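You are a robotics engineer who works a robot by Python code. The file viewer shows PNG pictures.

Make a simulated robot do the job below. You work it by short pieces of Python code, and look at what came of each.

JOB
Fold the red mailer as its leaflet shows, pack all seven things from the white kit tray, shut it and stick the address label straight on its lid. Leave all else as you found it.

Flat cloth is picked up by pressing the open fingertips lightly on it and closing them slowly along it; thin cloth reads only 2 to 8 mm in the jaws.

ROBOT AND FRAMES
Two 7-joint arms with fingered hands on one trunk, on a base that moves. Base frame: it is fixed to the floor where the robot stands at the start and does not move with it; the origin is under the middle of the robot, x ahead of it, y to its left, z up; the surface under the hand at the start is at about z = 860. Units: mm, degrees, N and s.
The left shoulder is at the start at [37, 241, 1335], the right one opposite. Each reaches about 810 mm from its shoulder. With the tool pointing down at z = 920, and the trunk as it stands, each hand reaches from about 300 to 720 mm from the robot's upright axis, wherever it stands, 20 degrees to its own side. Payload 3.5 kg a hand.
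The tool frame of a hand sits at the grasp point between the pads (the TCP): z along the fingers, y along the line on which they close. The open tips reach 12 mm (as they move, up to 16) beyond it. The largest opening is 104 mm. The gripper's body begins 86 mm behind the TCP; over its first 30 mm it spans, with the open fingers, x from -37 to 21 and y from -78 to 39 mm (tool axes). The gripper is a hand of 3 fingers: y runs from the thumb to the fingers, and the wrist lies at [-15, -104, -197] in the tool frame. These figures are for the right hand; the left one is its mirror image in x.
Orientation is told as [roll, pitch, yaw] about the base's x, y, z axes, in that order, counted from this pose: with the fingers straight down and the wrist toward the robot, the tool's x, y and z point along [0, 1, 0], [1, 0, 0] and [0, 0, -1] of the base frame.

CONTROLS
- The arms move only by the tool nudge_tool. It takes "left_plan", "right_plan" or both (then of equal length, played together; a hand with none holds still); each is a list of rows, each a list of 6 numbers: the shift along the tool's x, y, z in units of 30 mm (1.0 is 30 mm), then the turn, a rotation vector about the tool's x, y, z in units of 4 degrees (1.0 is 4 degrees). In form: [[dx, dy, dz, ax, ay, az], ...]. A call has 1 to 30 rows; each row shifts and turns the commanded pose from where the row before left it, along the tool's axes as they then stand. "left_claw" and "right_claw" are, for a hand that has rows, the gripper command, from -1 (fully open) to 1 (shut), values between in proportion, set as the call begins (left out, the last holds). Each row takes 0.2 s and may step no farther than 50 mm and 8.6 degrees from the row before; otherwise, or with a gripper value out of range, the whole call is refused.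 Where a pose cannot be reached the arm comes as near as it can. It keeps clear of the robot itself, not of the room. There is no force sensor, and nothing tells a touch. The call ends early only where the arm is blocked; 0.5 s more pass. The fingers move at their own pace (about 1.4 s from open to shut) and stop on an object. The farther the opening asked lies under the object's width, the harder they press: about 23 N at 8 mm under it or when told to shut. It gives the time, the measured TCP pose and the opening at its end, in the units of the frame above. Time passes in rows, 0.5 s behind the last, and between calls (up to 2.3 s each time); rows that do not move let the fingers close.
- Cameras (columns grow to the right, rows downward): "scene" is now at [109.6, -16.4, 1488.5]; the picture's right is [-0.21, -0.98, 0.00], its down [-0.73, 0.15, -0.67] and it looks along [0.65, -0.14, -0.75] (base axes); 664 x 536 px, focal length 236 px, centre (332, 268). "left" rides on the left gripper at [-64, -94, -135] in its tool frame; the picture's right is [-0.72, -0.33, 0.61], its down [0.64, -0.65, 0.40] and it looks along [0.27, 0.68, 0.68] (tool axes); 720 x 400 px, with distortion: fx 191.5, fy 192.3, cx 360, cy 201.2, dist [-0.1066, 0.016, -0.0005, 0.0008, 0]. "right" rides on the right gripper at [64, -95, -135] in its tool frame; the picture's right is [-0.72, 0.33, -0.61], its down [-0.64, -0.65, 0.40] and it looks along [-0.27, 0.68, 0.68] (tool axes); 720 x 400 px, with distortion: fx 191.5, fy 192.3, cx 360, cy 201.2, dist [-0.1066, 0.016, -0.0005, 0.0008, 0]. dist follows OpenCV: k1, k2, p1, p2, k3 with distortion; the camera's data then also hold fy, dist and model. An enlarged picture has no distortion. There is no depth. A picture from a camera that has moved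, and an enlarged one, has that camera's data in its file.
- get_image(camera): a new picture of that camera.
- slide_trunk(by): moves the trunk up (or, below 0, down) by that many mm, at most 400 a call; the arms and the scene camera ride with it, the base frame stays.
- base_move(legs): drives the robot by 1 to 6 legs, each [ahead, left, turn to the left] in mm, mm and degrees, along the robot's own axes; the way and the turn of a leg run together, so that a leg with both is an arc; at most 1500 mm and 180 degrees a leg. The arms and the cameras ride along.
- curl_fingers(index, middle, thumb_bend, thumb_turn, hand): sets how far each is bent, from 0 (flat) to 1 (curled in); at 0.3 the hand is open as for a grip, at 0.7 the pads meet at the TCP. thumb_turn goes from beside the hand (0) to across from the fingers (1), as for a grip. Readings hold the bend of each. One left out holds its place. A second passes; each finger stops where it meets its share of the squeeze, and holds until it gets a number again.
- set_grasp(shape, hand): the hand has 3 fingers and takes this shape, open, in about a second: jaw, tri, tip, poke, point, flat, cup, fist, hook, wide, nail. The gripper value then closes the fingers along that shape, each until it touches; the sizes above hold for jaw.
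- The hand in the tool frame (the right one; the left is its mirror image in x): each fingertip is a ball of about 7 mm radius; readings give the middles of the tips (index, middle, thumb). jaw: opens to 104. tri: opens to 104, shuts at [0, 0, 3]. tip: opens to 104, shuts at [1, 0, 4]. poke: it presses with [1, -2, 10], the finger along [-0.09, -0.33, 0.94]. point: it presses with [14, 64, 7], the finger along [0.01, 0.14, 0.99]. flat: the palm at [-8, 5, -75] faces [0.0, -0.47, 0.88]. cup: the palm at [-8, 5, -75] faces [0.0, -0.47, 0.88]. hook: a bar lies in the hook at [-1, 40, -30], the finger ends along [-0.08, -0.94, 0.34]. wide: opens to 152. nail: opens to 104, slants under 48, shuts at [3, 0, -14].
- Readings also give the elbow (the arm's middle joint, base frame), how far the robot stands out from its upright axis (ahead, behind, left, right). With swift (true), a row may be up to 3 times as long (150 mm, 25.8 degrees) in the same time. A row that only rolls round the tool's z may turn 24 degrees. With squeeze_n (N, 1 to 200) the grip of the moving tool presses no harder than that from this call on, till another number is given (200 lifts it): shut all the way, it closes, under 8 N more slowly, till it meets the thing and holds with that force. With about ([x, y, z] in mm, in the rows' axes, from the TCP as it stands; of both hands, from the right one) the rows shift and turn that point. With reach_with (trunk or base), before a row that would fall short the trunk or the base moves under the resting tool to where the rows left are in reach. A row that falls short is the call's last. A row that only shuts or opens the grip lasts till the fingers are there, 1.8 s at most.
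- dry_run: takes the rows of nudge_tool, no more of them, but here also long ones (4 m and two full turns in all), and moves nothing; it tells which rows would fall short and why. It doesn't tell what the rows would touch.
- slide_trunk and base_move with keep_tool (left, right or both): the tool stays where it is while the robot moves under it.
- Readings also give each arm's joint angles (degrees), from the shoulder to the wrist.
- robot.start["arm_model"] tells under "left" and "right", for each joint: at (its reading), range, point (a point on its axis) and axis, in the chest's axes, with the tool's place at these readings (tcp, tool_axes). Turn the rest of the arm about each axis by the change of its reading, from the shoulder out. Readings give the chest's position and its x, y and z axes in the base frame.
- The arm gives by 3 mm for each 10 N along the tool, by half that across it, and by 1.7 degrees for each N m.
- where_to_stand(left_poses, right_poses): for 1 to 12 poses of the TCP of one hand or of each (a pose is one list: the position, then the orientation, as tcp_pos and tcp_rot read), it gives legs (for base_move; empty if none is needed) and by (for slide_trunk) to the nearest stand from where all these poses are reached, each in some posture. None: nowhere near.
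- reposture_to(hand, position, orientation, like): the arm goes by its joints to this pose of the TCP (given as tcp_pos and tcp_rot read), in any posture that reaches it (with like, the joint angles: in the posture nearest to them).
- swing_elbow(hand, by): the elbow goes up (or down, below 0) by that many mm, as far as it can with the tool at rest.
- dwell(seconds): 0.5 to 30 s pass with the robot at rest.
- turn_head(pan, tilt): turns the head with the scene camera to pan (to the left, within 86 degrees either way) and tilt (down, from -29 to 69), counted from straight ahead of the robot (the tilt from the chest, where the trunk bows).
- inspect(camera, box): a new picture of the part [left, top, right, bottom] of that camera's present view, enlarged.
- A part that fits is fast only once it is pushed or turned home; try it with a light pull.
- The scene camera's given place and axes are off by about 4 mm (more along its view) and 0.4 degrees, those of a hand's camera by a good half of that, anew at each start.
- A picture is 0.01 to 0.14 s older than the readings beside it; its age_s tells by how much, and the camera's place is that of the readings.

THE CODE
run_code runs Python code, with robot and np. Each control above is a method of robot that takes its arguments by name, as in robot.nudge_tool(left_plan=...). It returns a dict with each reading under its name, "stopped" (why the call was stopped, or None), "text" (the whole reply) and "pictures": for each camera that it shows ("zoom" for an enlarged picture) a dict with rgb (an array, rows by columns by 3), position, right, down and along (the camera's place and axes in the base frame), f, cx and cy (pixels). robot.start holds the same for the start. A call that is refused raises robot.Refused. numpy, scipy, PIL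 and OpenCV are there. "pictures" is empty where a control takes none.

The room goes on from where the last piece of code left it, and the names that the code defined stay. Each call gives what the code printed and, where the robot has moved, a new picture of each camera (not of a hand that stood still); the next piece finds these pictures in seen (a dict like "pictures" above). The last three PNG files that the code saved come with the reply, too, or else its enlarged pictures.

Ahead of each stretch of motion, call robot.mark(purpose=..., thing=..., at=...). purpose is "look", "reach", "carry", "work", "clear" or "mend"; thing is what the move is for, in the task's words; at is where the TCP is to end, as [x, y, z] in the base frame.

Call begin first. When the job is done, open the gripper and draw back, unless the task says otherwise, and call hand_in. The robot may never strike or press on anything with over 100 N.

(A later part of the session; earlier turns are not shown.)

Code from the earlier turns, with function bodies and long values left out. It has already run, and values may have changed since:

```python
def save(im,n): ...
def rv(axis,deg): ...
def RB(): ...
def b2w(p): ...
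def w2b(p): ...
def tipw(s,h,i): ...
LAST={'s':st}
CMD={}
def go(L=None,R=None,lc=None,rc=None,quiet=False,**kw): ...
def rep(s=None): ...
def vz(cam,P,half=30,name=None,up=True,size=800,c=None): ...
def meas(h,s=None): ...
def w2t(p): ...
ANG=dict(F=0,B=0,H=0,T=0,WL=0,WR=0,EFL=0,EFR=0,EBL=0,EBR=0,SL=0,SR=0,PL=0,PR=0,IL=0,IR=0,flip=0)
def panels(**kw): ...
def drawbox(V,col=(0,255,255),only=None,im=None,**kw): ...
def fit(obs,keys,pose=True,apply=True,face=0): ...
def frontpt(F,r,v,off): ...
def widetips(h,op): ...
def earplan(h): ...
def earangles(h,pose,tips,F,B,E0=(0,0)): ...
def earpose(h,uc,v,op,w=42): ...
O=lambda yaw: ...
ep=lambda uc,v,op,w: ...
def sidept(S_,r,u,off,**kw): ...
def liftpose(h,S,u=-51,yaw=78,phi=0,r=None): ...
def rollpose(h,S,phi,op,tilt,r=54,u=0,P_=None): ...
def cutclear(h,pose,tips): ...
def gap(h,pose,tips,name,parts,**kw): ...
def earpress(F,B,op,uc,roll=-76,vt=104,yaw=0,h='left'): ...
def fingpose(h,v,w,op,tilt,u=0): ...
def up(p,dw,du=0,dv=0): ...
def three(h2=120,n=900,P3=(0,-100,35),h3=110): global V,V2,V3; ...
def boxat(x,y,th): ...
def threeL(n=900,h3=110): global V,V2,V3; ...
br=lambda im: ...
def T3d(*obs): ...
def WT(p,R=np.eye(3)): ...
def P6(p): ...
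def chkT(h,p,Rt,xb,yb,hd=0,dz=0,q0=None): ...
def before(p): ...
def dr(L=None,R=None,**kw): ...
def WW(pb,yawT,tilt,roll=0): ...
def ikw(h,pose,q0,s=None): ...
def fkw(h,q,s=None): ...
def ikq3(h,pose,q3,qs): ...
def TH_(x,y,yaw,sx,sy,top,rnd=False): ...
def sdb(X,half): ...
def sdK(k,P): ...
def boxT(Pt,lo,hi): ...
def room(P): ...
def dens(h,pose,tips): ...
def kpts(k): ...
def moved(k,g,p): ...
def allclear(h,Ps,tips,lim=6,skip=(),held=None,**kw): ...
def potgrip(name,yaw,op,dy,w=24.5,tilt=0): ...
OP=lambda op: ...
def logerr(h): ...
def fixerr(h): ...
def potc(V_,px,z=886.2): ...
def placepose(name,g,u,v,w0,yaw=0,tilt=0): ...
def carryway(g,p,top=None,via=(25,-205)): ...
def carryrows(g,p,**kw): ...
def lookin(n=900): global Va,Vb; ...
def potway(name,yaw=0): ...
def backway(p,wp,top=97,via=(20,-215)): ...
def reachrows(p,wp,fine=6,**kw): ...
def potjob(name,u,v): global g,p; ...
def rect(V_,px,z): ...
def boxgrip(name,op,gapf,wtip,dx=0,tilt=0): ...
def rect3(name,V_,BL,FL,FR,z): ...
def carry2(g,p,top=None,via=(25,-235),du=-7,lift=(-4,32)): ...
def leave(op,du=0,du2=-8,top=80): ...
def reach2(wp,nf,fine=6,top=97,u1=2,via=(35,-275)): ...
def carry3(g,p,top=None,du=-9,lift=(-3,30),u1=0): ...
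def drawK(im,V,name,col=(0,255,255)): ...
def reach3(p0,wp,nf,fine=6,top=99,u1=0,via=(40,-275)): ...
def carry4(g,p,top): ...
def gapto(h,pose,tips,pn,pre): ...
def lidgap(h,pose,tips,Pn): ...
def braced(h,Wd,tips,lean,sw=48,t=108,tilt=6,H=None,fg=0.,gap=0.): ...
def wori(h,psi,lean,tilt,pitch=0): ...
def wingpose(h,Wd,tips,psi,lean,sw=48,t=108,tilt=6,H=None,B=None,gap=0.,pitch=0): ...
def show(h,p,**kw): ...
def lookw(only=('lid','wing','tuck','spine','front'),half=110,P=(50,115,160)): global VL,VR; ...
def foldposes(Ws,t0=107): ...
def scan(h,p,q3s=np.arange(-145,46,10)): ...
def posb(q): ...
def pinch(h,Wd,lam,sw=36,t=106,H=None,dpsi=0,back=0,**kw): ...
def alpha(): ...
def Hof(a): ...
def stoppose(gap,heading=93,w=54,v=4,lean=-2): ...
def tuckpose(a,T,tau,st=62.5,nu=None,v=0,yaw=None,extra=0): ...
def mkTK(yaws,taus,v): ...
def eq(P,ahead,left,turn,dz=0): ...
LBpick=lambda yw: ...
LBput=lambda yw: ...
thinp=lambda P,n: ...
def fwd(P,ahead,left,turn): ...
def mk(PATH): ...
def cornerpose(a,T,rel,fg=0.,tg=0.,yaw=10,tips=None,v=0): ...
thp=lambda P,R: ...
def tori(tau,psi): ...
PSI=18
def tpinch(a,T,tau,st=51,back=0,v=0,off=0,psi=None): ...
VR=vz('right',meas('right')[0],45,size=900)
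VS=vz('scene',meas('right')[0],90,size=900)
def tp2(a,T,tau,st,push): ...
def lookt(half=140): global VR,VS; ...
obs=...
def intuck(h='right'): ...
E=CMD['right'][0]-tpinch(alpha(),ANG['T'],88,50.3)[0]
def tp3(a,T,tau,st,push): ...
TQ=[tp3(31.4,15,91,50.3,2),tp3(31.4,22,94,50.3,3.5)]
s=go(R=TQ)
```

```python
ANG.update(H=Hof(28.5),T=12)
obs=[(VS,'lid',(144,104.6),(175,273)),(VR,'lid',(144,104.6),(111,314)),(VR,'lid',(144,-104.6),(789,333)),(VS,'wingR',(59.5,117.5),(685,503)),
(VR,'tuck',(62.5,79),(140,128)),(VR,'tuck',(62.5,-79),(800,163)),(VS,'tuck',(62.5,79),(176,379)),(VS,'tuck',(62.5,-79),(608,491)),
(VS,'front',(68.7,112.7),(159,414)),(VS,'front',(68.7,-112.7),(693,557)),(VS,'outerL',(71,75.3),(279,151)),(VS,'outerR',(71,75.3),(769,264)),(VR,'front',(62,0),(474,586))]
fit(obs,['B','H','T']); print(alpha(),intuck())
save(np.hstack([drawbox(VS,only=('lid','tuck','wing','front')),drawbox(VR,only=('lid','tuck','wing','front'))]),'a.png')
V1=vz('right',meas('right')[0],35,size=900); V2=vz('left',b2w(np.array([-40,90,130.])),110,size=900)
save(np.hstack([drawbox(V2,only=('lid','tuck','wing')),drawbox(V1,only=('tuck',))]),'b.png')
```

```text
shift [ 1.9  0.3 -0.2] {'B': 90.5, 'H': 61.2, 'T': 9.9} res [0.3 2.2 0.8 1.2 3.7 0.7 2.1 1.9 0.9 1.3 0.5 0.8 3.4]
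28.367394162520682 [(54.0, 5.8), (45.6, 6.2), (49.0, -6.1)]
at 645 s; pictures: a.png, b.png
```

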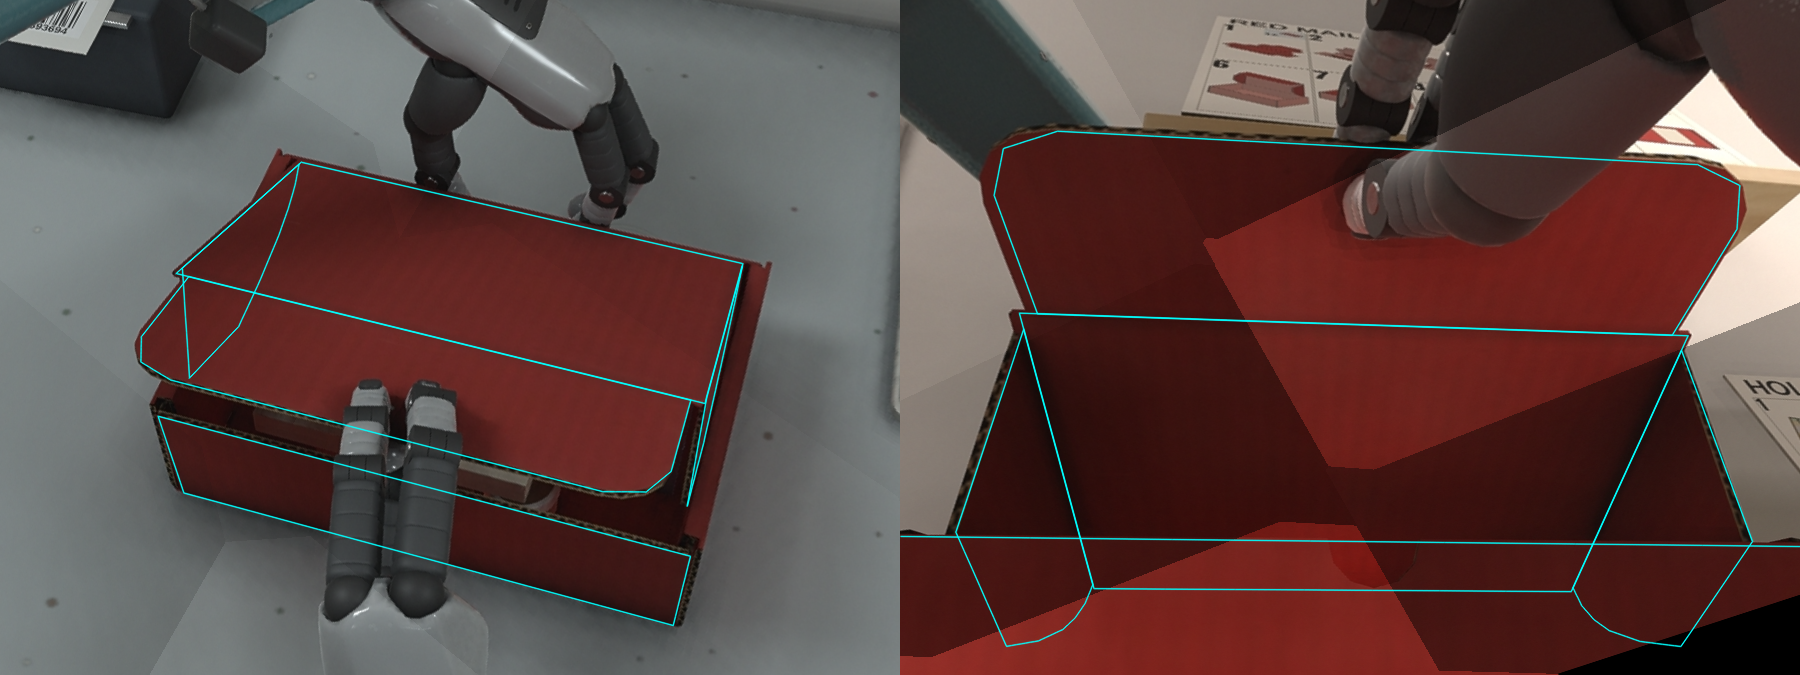

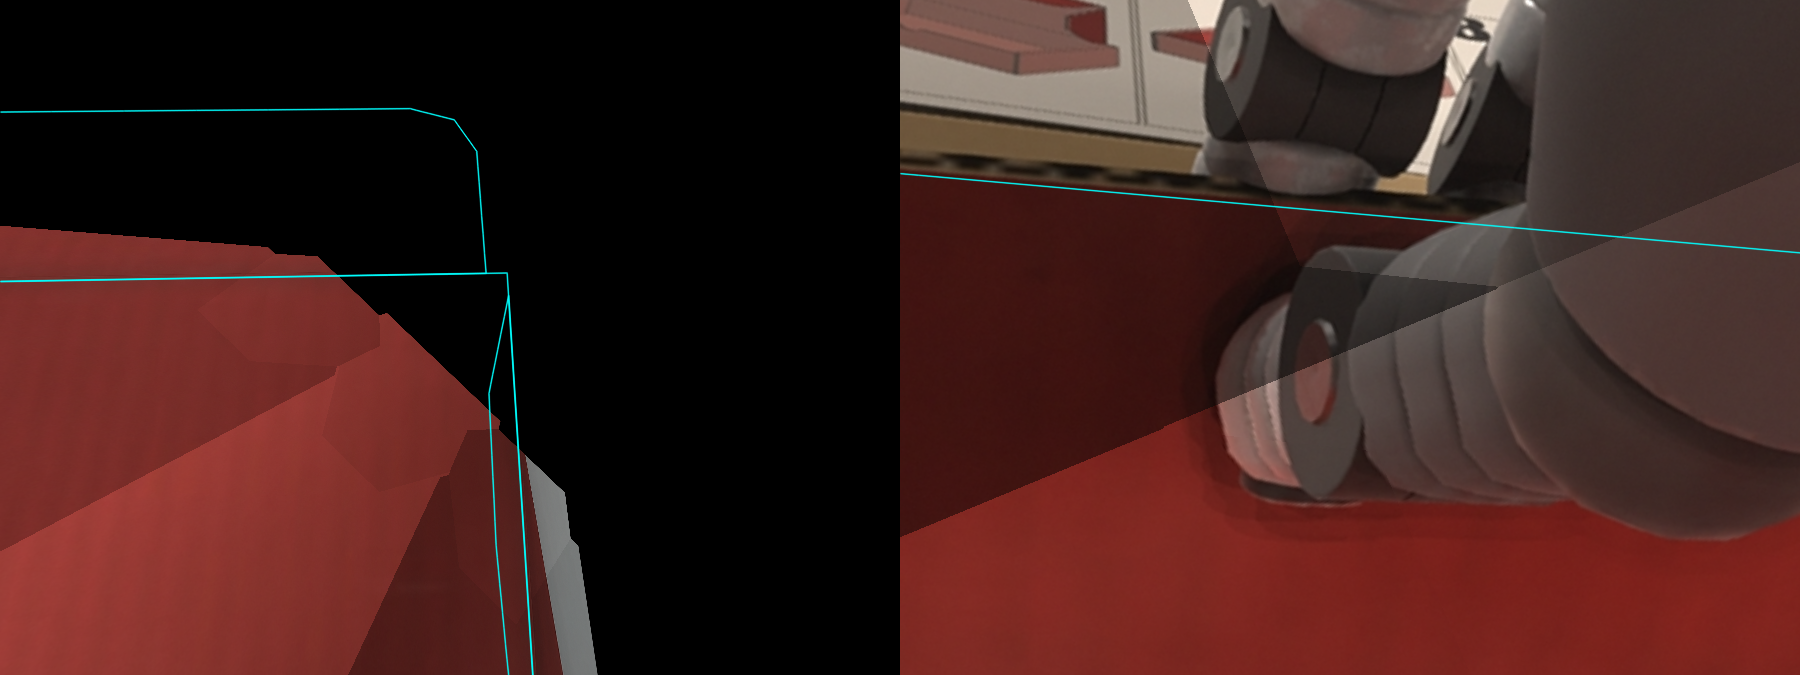

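```python
def arc(p,da,push=0,tau=None):
    Hh=panels()['lid'][0][0]; r=w2b(p[0])-Hh; v=r[1]; r[1]=0; r=rv([0,1,0],da)@r; r*=1-push/np.linalg.norm(r); r[1]=v
    return (b2w(Hh+r),p[1] if tau is None else RB()@tori(tau,PSI))
c=CMD['right']; TQ=[arc(c,4,0),arc(c,8,1),arc(c,12,2,96)]
print([w2b(p[0]).round(0).tolist() for p in [c]+TQ],w2t(TQ[-1][0]+TQ[-1][1]@[-15,-104,-197]).round(0),dr(R=TQ))
s=go(R=TQ); ANG.update(H=Hof(41),T=18); lookt()
```

```text
[[-96.0, -4.0, 151.0], [-90.0, -4.0, 162.0], [-82.0, -4.0, 173.0], [-74.0, -4.0, 183.0]] [-20. -93.  60.] every row is in reach
t 645.8 stopped None
L B [85.5  1.7 58.3] rpy [ -1.6   0.2 -85. ] err [ 3.3 -0.1  0.3] [ 0.1 -0.4  0.2] w 42.4 wide [0.52, 0.53, 0.54, 1.0] q [  51   22  -40   49 -102   69  112]
   tips [[-6.6, 29.2, 4.8], [10.9, 29.0, 3.8], [1.5, -29.9, 3.9]] B [[81.3, -28.0, 53.6], [98.8, -26.3, 54.1], [84.3, 31.6, 54.5]]
R B [-82.2  -0.5 185.4] rpy [-165.7  -83.5 -175.5] err [-8.2  3.   2.5] [ 0.4 -0.5  0.8] w 0.0 wide [0.69, 0.7, 0.69, 1.0] q [  32   -6  -95   53 -115  -83  139]
   tips [[7.2, 7.6, 4.3], [-7.7, 5.0, 4.6], [1.5, -5.4, 1.5]] B [[-81.3, 7.6, 193.2], [-75.9, -6.4, 191.1], [-80.6, 1.4, 180.2]]
at 646 s; pictures: scene, right, a.png
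```

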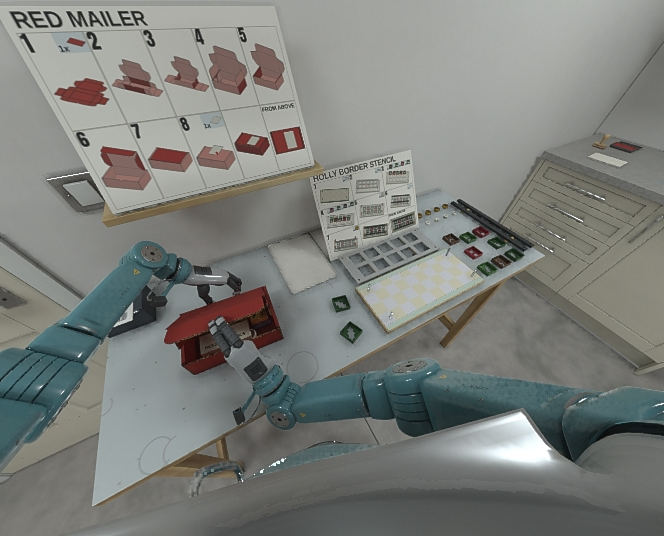

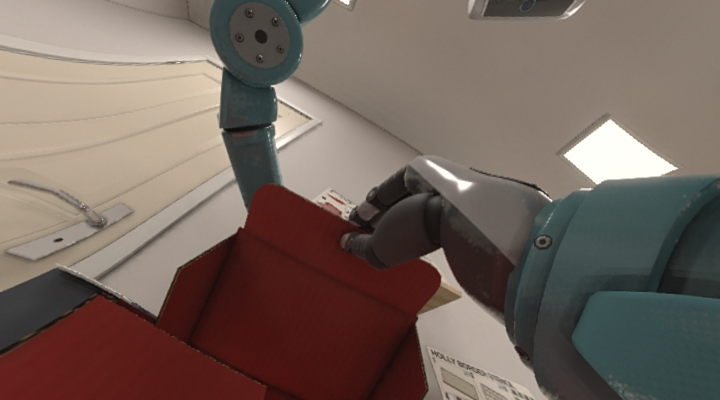

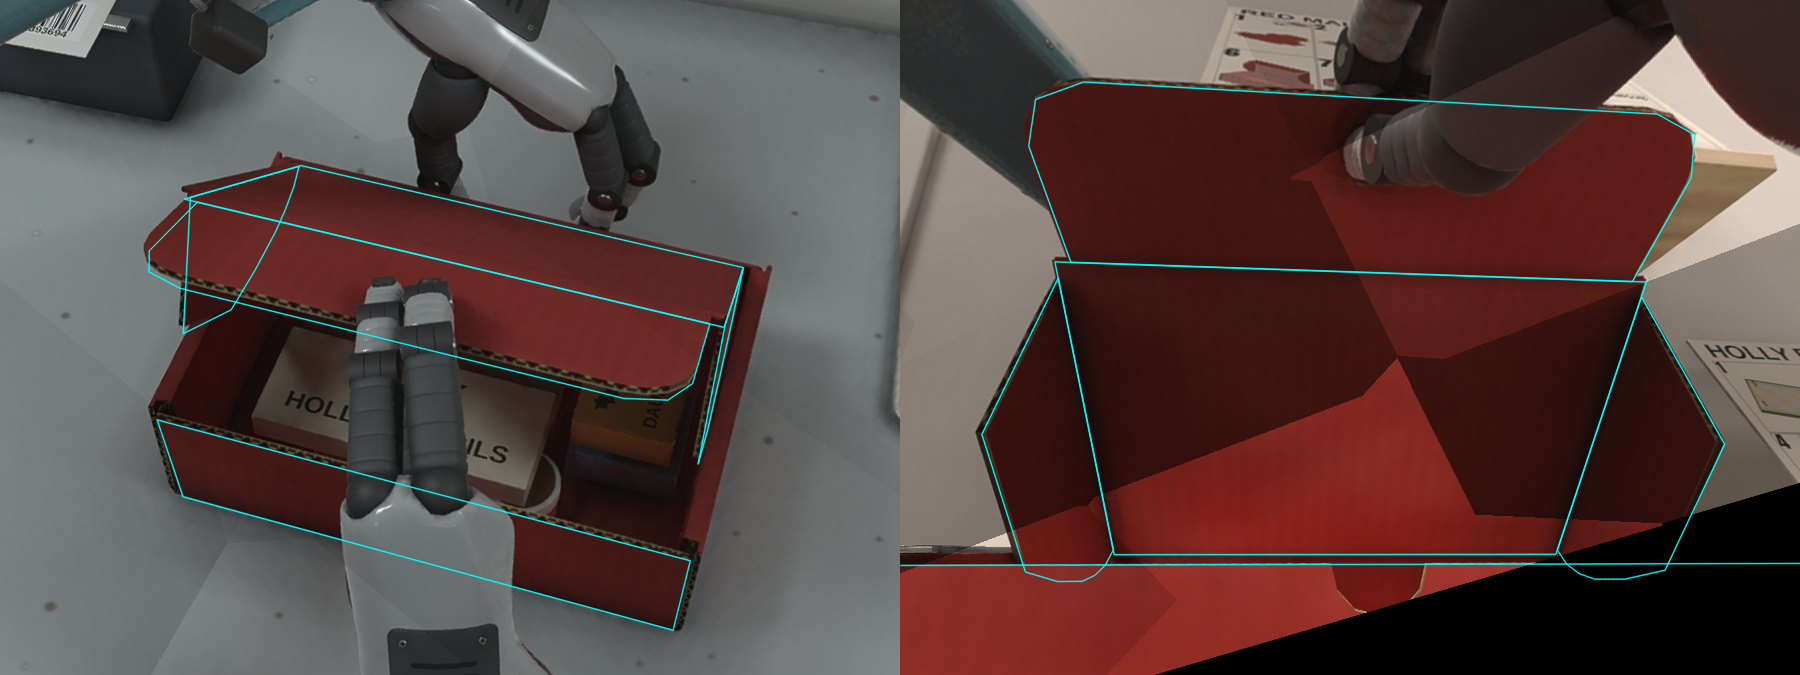

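```python
ANG.update(H=Hof(41.5),T=16.5)
obs=[(VS,'lid',(144,104.6,-1),(183,189)),(VR,'lid',(144,104.6),(155,260)),(VR,'lid',(144,-104.6),(743,279)),(VR,'wingL',(59.5,117.5),(79,431)),(VR,'wingR',(59.5,117.5),(822,443)),(VS,'wingL',(59.5,117.5),(181,325)),
(VR,'tuck',(62.5,79),(180,81)),(VR,'tuck',(62.5,-79),(758,113)),(VS,'tuck',(62.5,79),(180,279)),(VS,'tuck',(62.5,-79),(625,389)),
(VS,'front',(68.7,112.7),(157,413)),(VS,'front',(68.7,-112.7),(692,557)),(VS,'outerL',(71,75.3),(279,154)),(VS,'outerR',(71,75.3),(769,268))]
fit(obs,['B','H','T']); print(alpha(),intuck())
a_,T_=alpha(),ANG['T']; S_=np.mean([intuck()[0][0],intuck()[1][0],2*intuck()[2][0]])*3/4
E=CMD['right'][0]-tpinch(a_,T_,96,S_)[0]; print(S_,E@RB())
TQ=[tp3(a_,T_+7,95,S_,1.5),tp3(a_,T_+14,93,S_,2),tp3(a_,T_+21,90,S_,1)]
print(dr(R=TQ),[w2b(p[0]).round(0).tolist() for p in TQ],[w2t(p[0]+p[1]@[-15,-104,-197]).round(0).tolist() for p in TQ])
s=go(R=TQ); ANG.update(T=T_+21); lookt()
```

```text
shift [ 1.   0.4 -0.2] {'B': 90.8, 'H': 47.5, 'T': 18.1} res [0.8 0.4 0.5 0.9 1.1 1.5 1.1 1.9 0.5 0.9 1.5 1.4 1.3 1.3]
41.622506425063435 [(54.3, 5.9), (48.5, 6.1), (48.5, -5.8)]
49.95 [ 9.  -3.1 -2.8]
every row is in reach [[-76.0, -4.0, 176.0], [-77.0, -4.0, 170.0], [-78.0, -4.0, 165.0]] [[-23.0, -92.0, 57.0], [-28.0, -92.0, 57.0], [-35.0, -91.0, 61.0]]
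t 647.0 stopped None
L B [84.8  1.9 57.9] rpy [ -1.6   0.3 -84.7] err [ 3.7  0.3 -0.1] [ 0.2 -0.4  0.4] w 44.1 wide [0.53, 0.53, 0.53, 1.0] q [  51   22  -40   49 -102   69  112]
   tips [[-6.5, 28.9, 3.7], [10.9, 29.0, 3.8], [0.1, -29.4, 3.1]] B [[81.0, -27.4, 54.2], [98.3, -25.9, 53.6], [82.1, 31.2, 55.0]]
R B [-83.9  -1.3 166.3] rpy [ 176.   -89.  -157.5] err [-5.6  2.9  1.3] [ 0.4 -0.9  0.5] w 0.0 wide [0.71, 0.7, 0.69, 1.0] q [  30   -5  -95   56 -112  -80  138]
   tips [[7.5, 5.3, 3.1], [-12.3, 6.8, 5.4], [0.5, -6.1, 1.6]] B [[-83.4, 6.8, 171.7], [-75.0, -11.3, 173.2], [-82.4, -0.2, 160.2]]
at 647 s; pictures: scene, right, a.png
```

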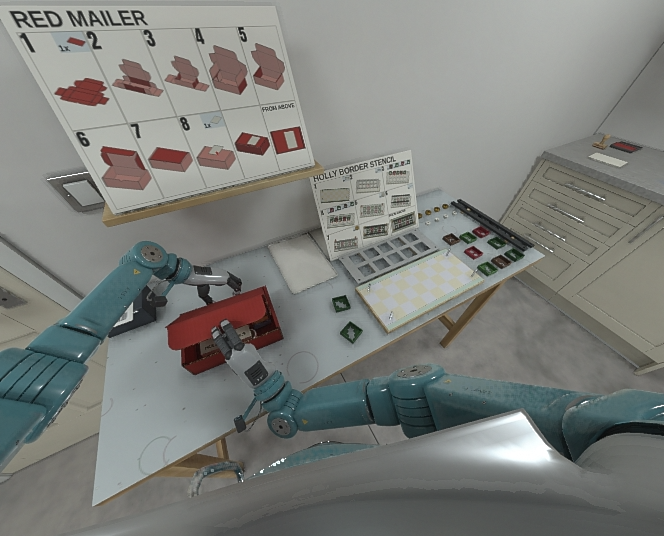

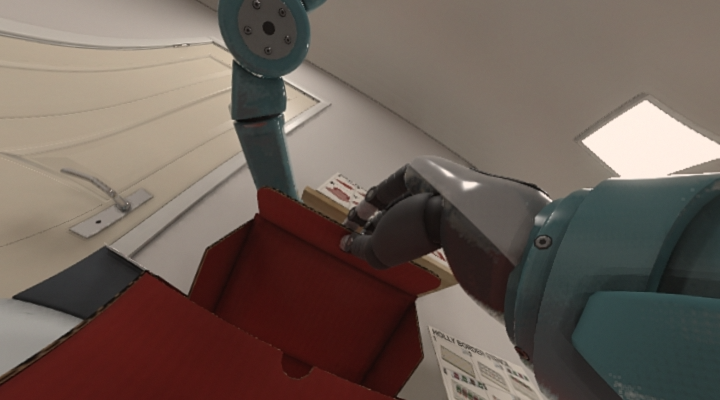

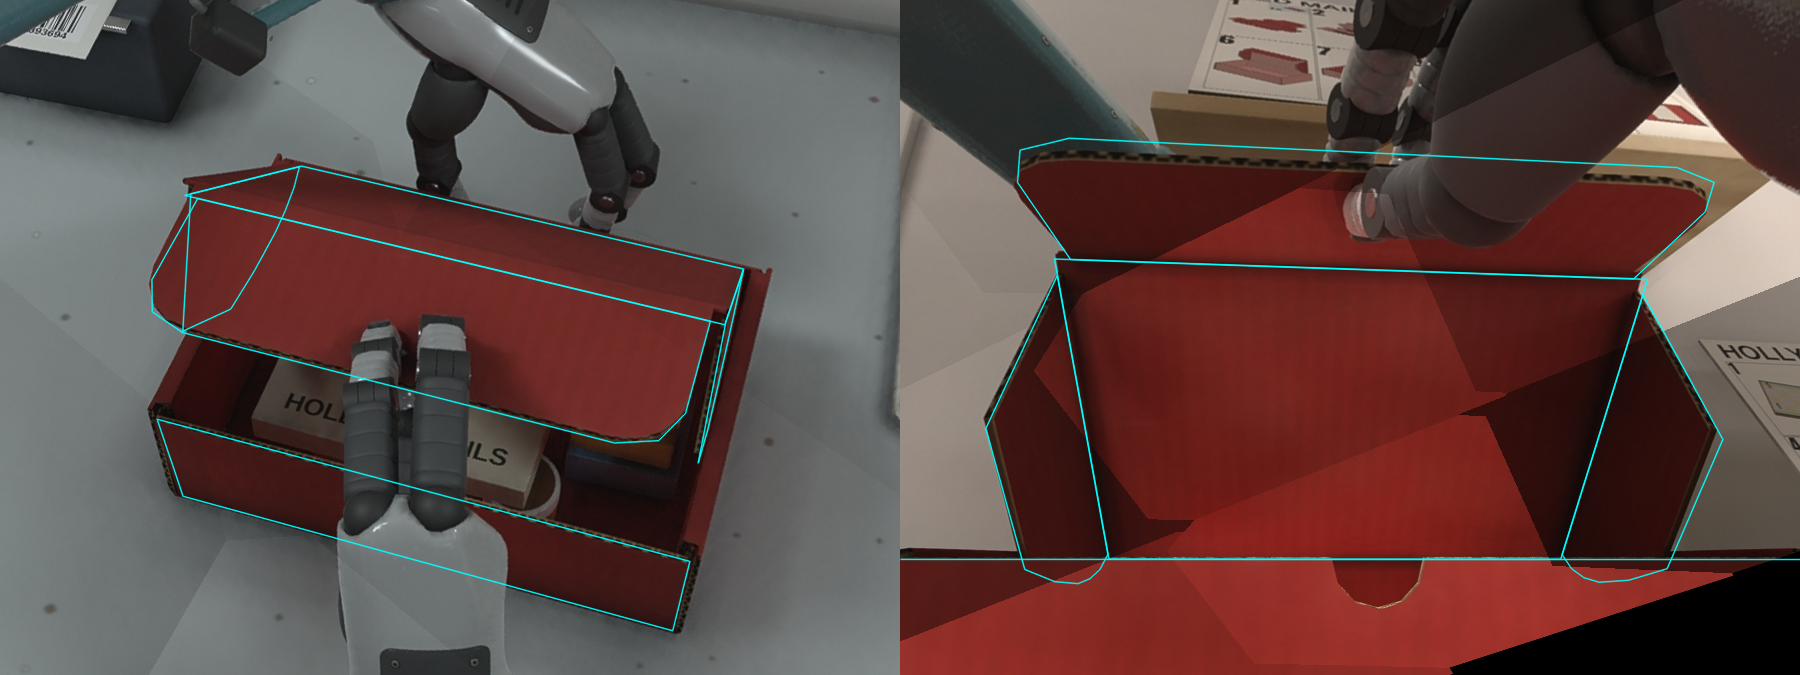

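```python
ANG.update(H=Hof(43.3),T=48); print(intuck())
fit([(VS,'lid',(144,104.6,-1),(184,180)),(VR,'lid',(144,104.6),(156,253)),(VR,'wingL',(59.5,117.5),(87,417)),(VR,'wingR',(59.5,117.5),(812,428)),(VR,'tuck',(62.5,79),(170,152)),(VR,'tuck',(62.5,-79),(765,181)),(VS,'tuck',(62.5,79),(184,330)),(VS,'tuck',(62.5,-79),(616,440))],['H','T'],pose=False)
a_,T_=alpha(),ANG['T']; print(a_,intuck()); S_=np.mean([intuck()[0][0],intuck()[1][0],2*intuck()[2][0]])*3/4
E=CMD['right'][0]-tpinch(a_,T_,90,S_)[0]; print(S_,E@RB())
TQ=[tp3(a_+.3,T_+8,89,S_,0),tp3(a_+.6,T_+16,88,S_,0),tp3(a_+1,T_+23,87,S_,0),tp3(a_+1.5,T_+30,85.5,S_,0)]
print(dr(R=TQ),[w2b(p[0]).round(0).tolist() for p in TQ],[w2t(p[0]+p[1]@[-15,-104,-197]).round(0).tolist() for p in TQ],w2t(TQ[-1][0]+TQ[-1][1]@[66,-101,-141]).round(0))
s=go(R=TQ); ANG.update(T=T_+30,H=Hof(a_+1.5)); lookt()
```

```text
[(51.0, 6.6), (42.4, 7.4), (50.9, -4.9)]
shift [0. 0. 0.] {'H': 45.9, 'T': 45.7} res [1.1 0.8 0.8 1.5 0.3 1.7 0.6 0.3]
43.30095771953551 [(51.2, 4.5), (42.7, 5.7), (50.7, -6.9)]
48.825 [ 5.9 -3.1 -2.3]
every row is in reach [[-77.0, -4.0, 159.0], [-75.0, -4.0, 153.0], [-72.0, -4.0, 149.0], [-69.0, -4.0, 145.0]] [[-36.0, -91.0, 58.0], [-36.0, -91.0, 56.0], [-35.0, -91.0, 55.0], [-34.0, -91.0, 56.0]] [-0.  1. 56.]
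t 648.3 stopped None
L B [84.6  2.  58.1] rpy [ -1.5   0.2 -84.8] err [3.4 0.4 0.1] [ 0.1 -0.5  0.3] w 44.1 wide [0.53, 0.53, 0.53, 1.0] q [  51   22  -40   48 -102   69  112]
   tips [[-6.5, 28.9, 3.7], [10.9, 29.0, 3.8], [0.1, -29.4, 3.1]] B [[80.7, -27.4, 54.5], [98.0, -25.9, 53.9], [82.0, 31.3, 55.1]]
R B [-77.3  -3.  151.5] rpy [ 35.3 -87.6 -17.4] err [-8.5  1.1  6.6] [ 0.7 -2.2 -0.1] w 0.5 wide [0.71, 0.68, 0.69, 1.0] q [  29   -6  -94   53 -110  -78  140]
   tips [[11.1, 3.4, 2.7], [-6.4, 8.5, 5.3], [2.0, -9.7, 3.5]] B [[-78.0, 8.3, 155.1], [-70.0, -7.6, 159.7], [-75.0, 0.1, 141.7]]
at 648 s; pictures: scene, right, a.png
```

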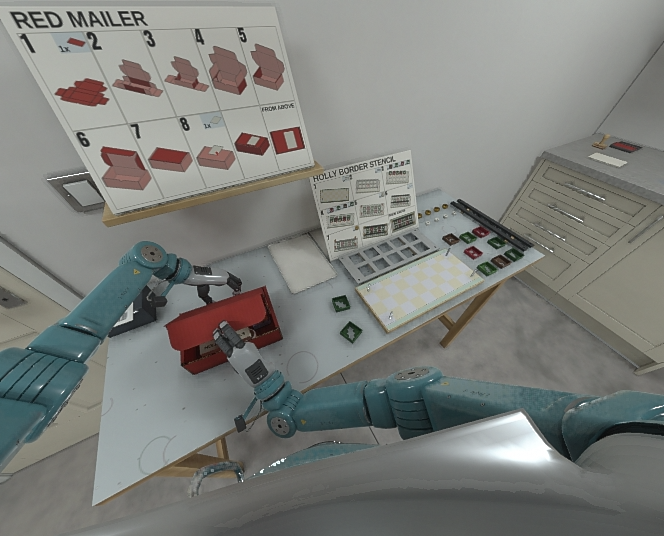

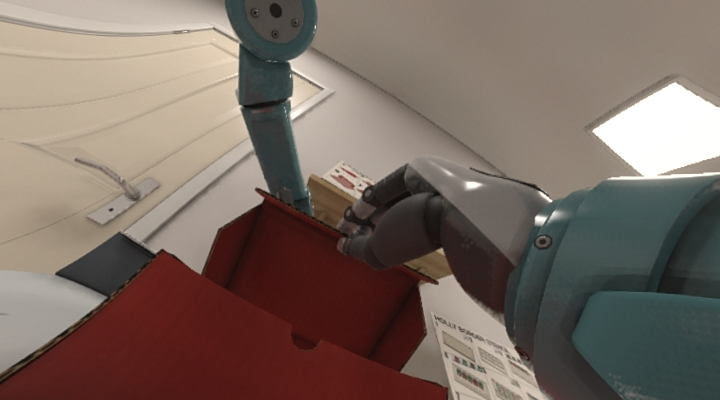

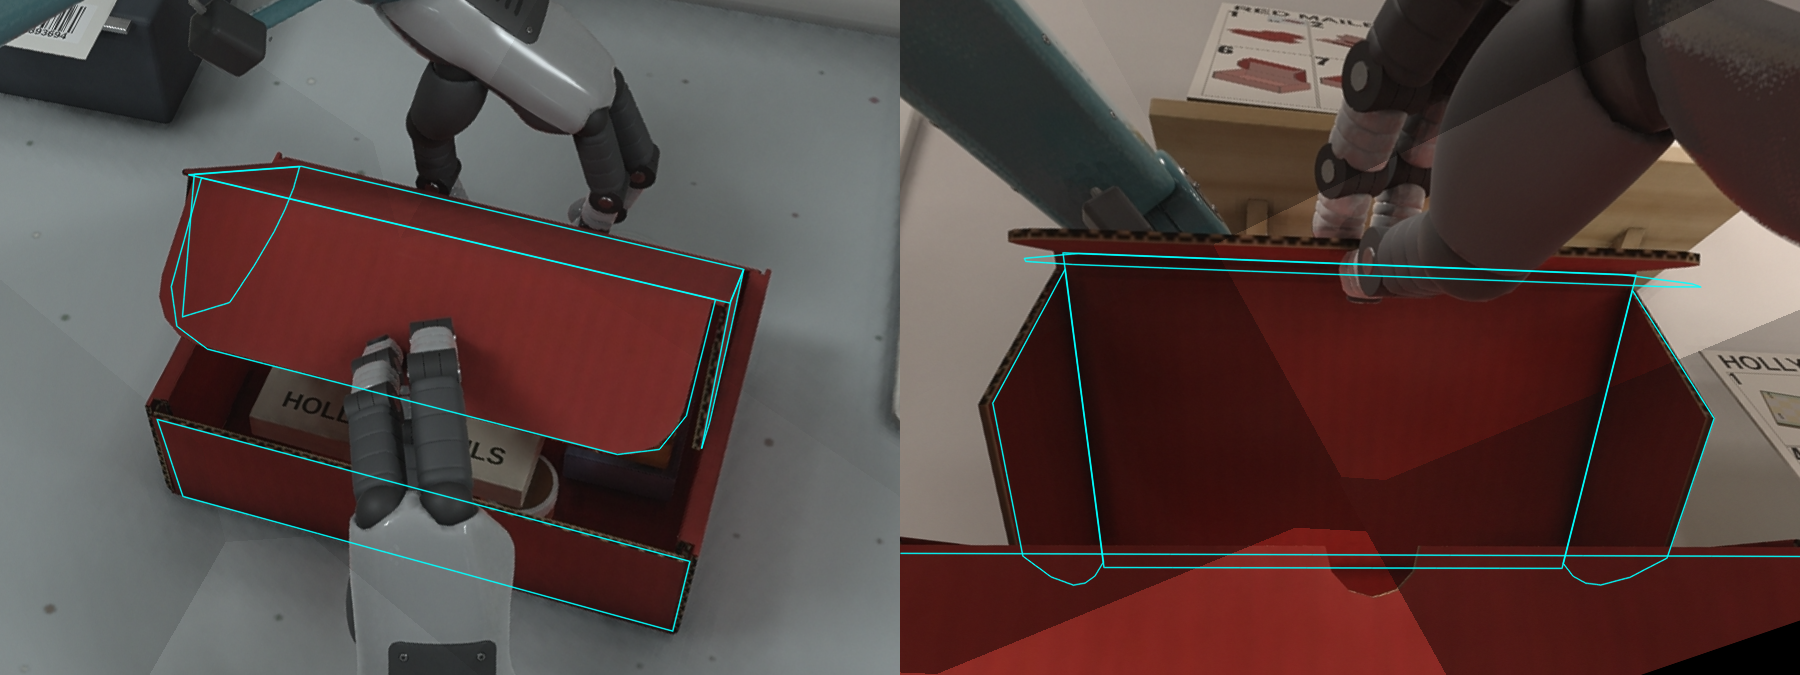

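```python
ANG.update(H=Hof(44.5),T=67)
fit([(VS,'lid',(144,104.6,-1),(184,171)),(VR,'lid',(144,104.6),(156,252)),(VR,'wingL',(59.5,117.5),(80,404)),(VR,'wingR',(59.5,117.5),(808,416)),(VR,'tuck',(62.5,79),(135,233)),(VR,'tuck',(62.5,-79),(765,255)),(VS,'tuck',(62.5,79),(197,346)),(VS,'tuck',(62.5,-79),(614,455)),(VS,'front',(68.7,112.7),(154,413)),(VS,'front',(68.7,-112.7),(689,556)),(VS,'outerL',(71,75.3),(278,154)),(VS,'outerR',(71,75.3),(768,270))],['H','T'])
a_,T_=alpha(),ANG['T']; print(a_,intuck()); S_=np.mean([intuck()[0][0],intuck()[1][0],2*intuck()[2][0]])*3/4
E=CMD['right'][0]-tpinch(a_,T_,85.5,S_)[0]; print(S_,E@RB())
TQ=[tp3(a_+.5,T_+7,84.5,S_,0.5),tp3(a_+1,T_+14,83,S_,1),tp3(a_+1,T_+21,81,S_,1)]
print(dr(R=TQ),[w2b(p[0]).round(0).tolist() for p in TQ],[w2t(p[0]+p[1]@[-15,-104,-197]).round(0).tolist() for p in TQ],w2t(TQ[-1][0]+TQ[-1][1]@[66,-101,-141]).round(0))
s=go(R=TQ); ANG.update(T=T_+21,H=Hof(a_+1)); lookt()
```

```text
shift [-0.1  1.5 -0.2] {'H': 44.7, 'T': 68.2} res [0.5 0.5 1.3 1.1 6.5 0.9 0.4 1.4 1.8 2.6 0.5 1.3]
44.48678383198121 [(50.4, 4.3), (41.1, 5.2), (53.0, -9.2)]
49.375 [ 9.9 -4.9 -6.9]
every row is in reach [[-65.0, -6.0, 141.0], [-60.0, -6.0, 137.0], [-56.0, -6.0, 132.0]] [[-32.0, -91.0, 55.0], [-29.0, -91.0, 56.0], [-28.0, -91.0, 58.0]] [ 6.  2. 57.]
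t 649.3 stopped None
L B [84.9  0.1 59. ] rpy [ -1.4   0.2 -84.5] err [ 3.6 -0.3  1. ] [ 0.1 -0.6  0.3] w 43.1 wide [0.52, 0.53, 0.53, 1.0] q [  52   22  -40   48 -102   69  111]
   tips [[-4.9, 29.2, 6.0], [10.9, 29.0, 3.8], [0.9, -29.9, 2.6]] B [[82.6, -29.4, 53.0], [98.4, -27.7, 54.8], [82.9, 30.0, 56.5]]
R B [-68.7  -3.8 144.4] rpy [ 29.3 -84.8 -11.5] err [-12.3   2.2  12.2] [ 1.  -3.9 -0.3] w 2.4 wide [0.71, 0.65, 0.7, 1.0] q [  29   -7  -93   52 -108  -76  140]
   tips [[11.1, 3.4, 2.7], [-7.3, 13.7, 3.5], [1.4, -12.9, 3.9]] B [[-69.2, 7.6, 148.1], [-62.0, -9.9, 157.4], [-66.6, -1.0, 131.3]]
at 649 s; pictures: scene, right, a.png
```

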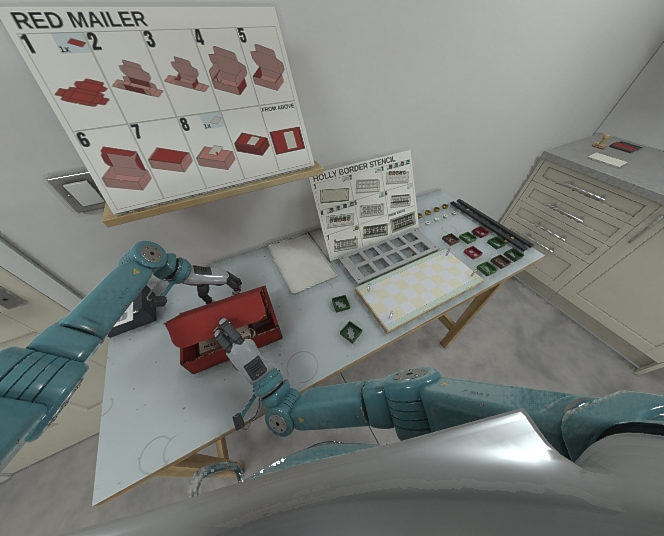

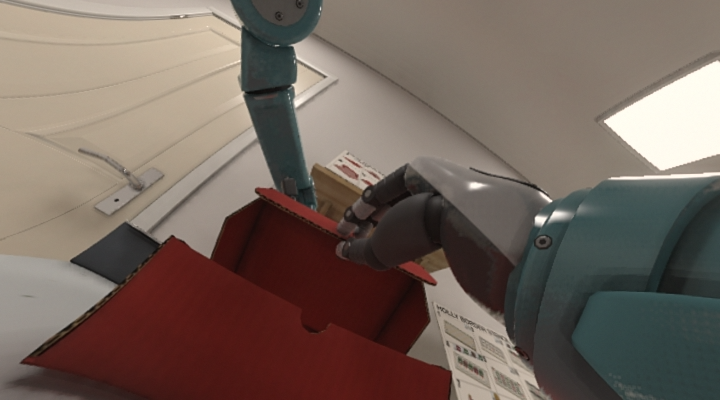

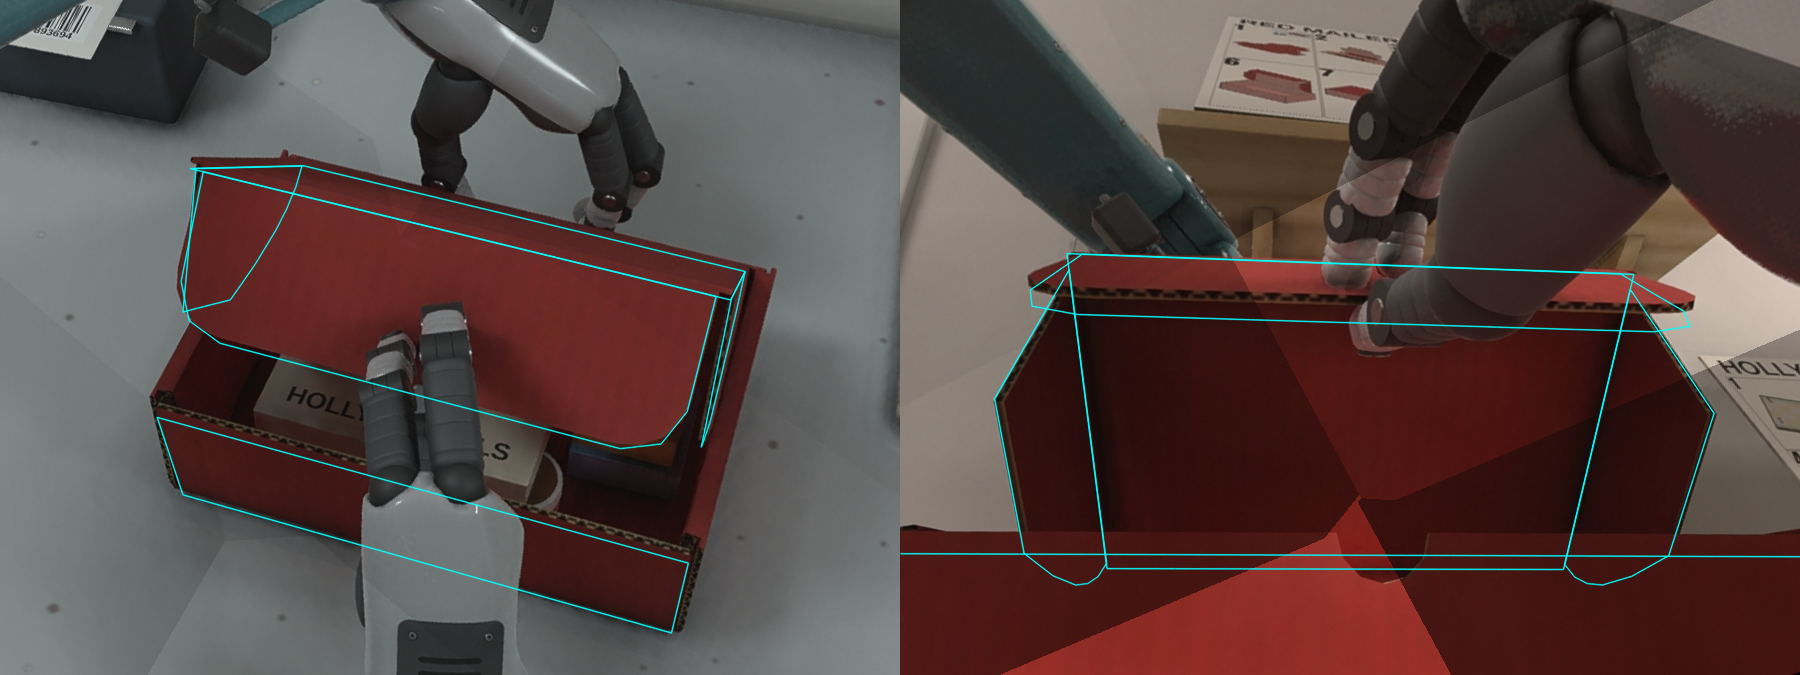

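```python
s=robot.curl_fingers(hand='right',thumb_bend=0.52); LAST['s']=s; rep(s); ANG.update(T=94,H=Hof(44)); lookt()
```

```text
t 650.7 stopped None
L B [81.8  0.4 57.6] rpy [ -1.8   0.2 -84.9] err [ 0.5 -0.  -0.4] [ 0.1 -0.2 -0.1] w 44.5 wide [0.54, 0.53, 0.53, 0.99] q [  51   23  -40   49 -102   70  112]
   tips [[-6.2, 28.1, 4.0], [10.9, 29.0, 3.8], [-2.3, -29.7, 2.3]] B [[78.0, -28.1, 53.7], [95.1, -27.5, 53.4], [76.8, 29.8, 55.5]]
R B [-58.5  -4.  132.9] rpy [ 19.1 -81.7  -1. ] err [-2.1  2.   0.7] [ 0.2 -0.7  0. ] w 25.5 fingers [0.71, 0.64, 0.55, 1.0] q [  30   -7  -92   52 -106  -74  140]
   tips [[10.7, 3.5, 1.9], [-5.6, 14.5, 4.2], [-1.2, -35.6, 3.1]] B [[-59.5, 6.8, 136.6], [-50.8, -8.0, 146.4], [-60.4, -4.1, 97.2]]
at 651 s; pictures: scene, right, left, a.png
```

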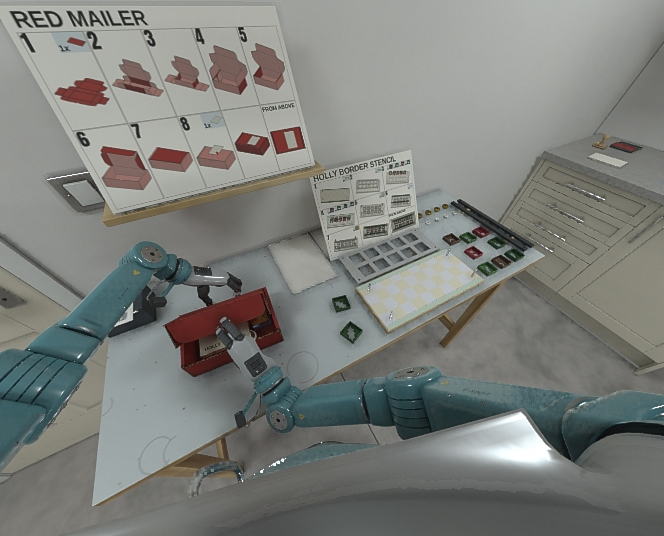

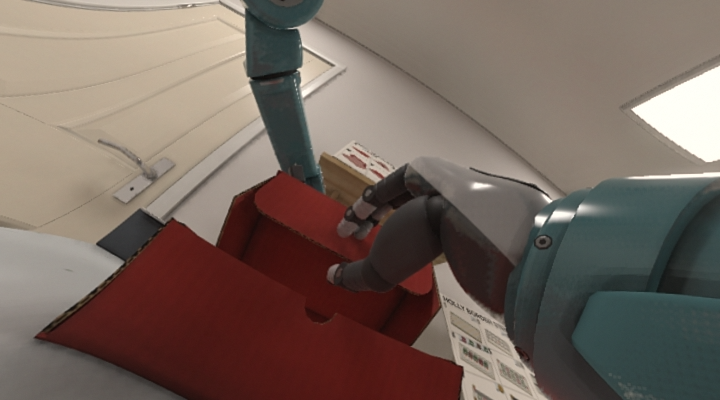

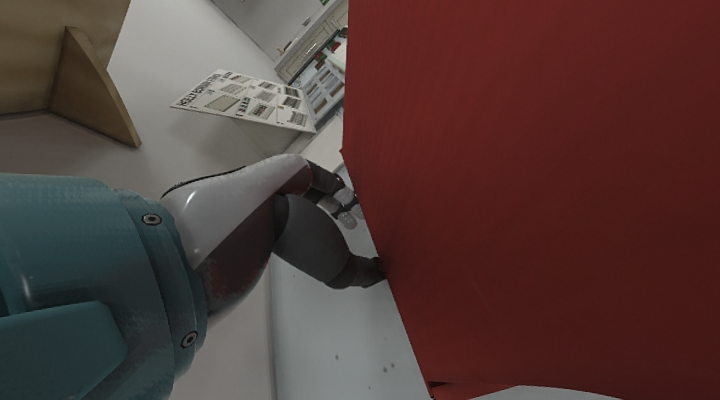

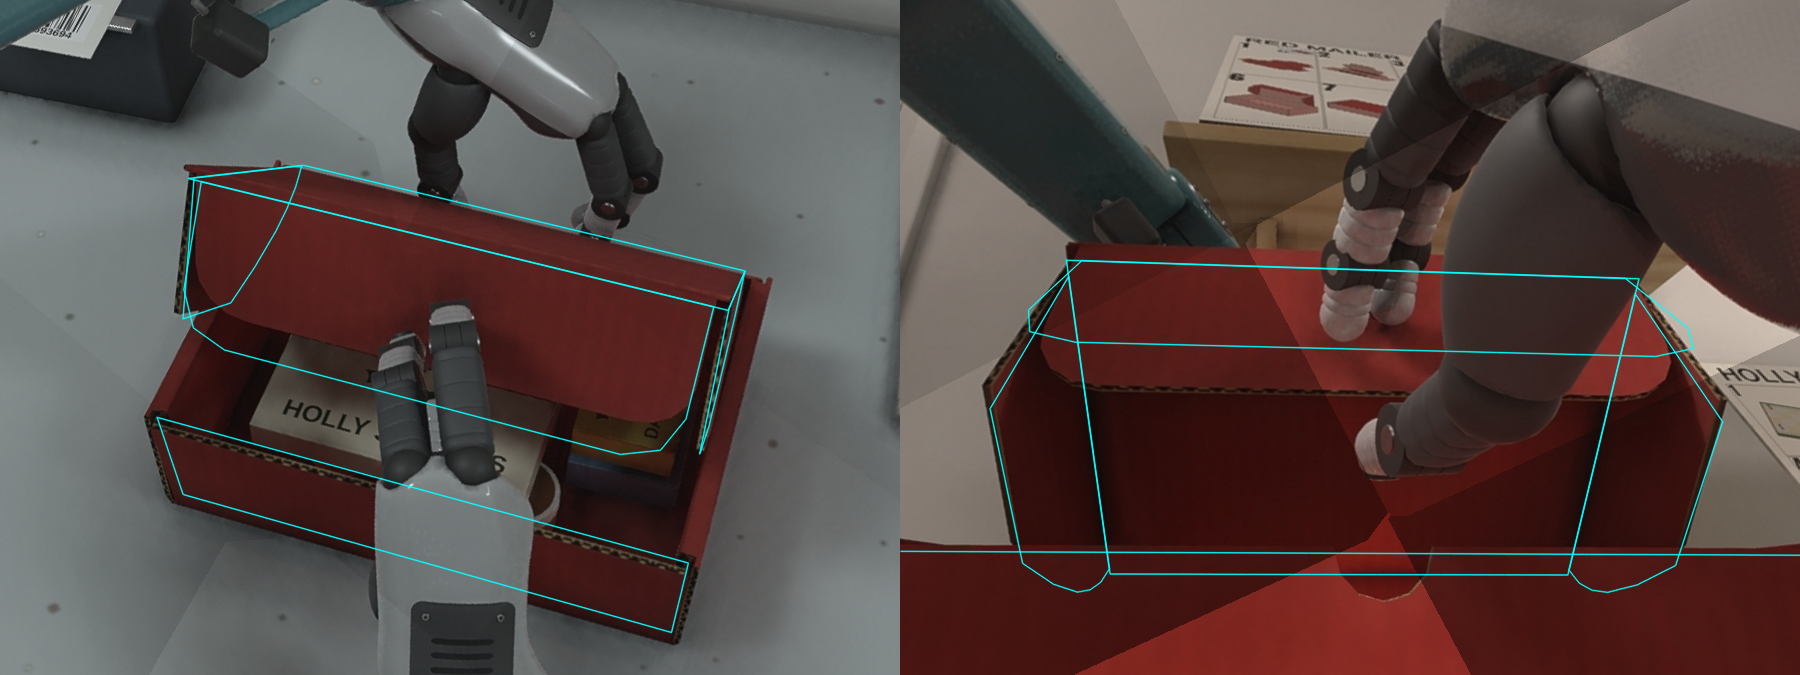

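```python
lookt()
```

```text
at 651 s; pictures: a.png
```

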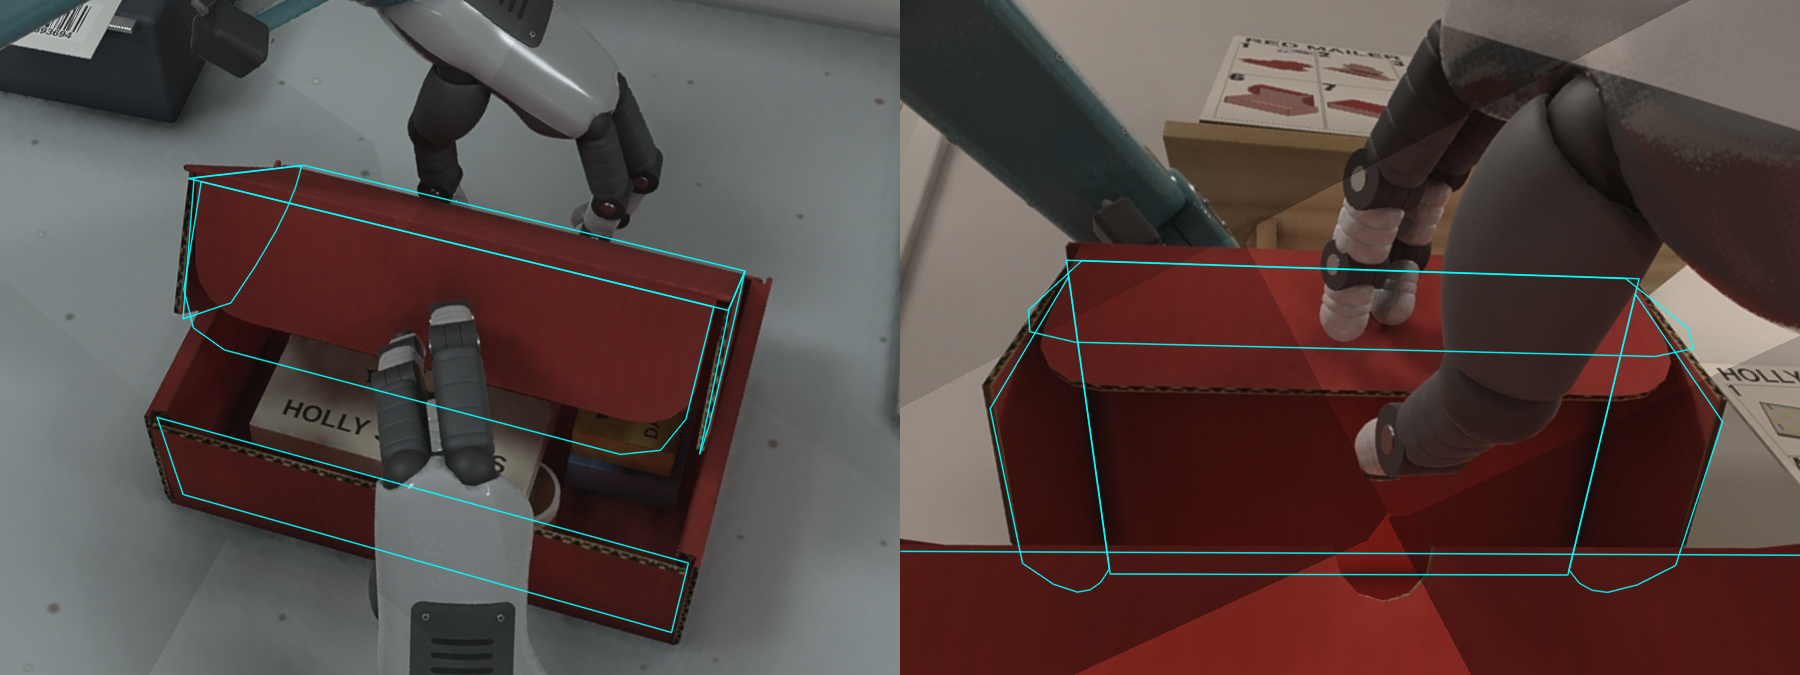

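```python
obs=[(VS,'lid',(144,104.6),(186,167)),(VS,'front',(68.7,112.7),(152,423)),(VS,'front',(68.7,-112.7),(688,567)),
(VR,'lid',(144,104.6),(170,245)),(VR,'tuck',(62.5,79),(180,386)),(VR,'tuck',(62.5,-79),(730,398)),(VR,'wingL',(59.5,117.5),(87,385)),(VR,'wingR',(59.5,117.5),(823,397)),
(VS,'tuck',(62.5,-79),(648,421)),(VS,'outerL',(69.5,75.3),(277,161)),(VS,'outerR',(69.5,75.3),(769,281)),(VR,'front',(61.7,0),(485,598))]
ANG['T']=108
fit(obs,['H','T','F','WL','WR'])
print(alpha(),intuck())
save(np.hstack([drawbox(VS,only=('lid','tuck','wing','front','outer')),drawbox(VR,only=('lid','tuck','wing','front'))]),'a.png')
for h in ('left','right'): print(h,[w2b(tipw(LAST['s'],h,i)).round(1) for i in range(3)])
```

```text
shift [-5.1 -0.1  0.2] {'H': 42.2, 'T': 117.3, 'F': 88.4, 'WL': 87.7, 'WR': 87.9} res [0.7 1.  0.4 0.7 4.2 1.2 0.8 0.3 6.1 1.4 0.9 2.4]
46.99800334723485 [(46.6, 14.0), (34.5, 9.1), (84.1, 1.6)]
left [array([ 83. , -28.3,  53.7]), array([100.1, -27.7,  53.4]), array([82. , 29.7, 55.5])]
right [array([-54.4,   7.1, 136.6]), array([-45.7,  -7.7, 146.4]), array([-55.3,  -3.7,  97.2])]
at 651 s; pictures: a.png
```

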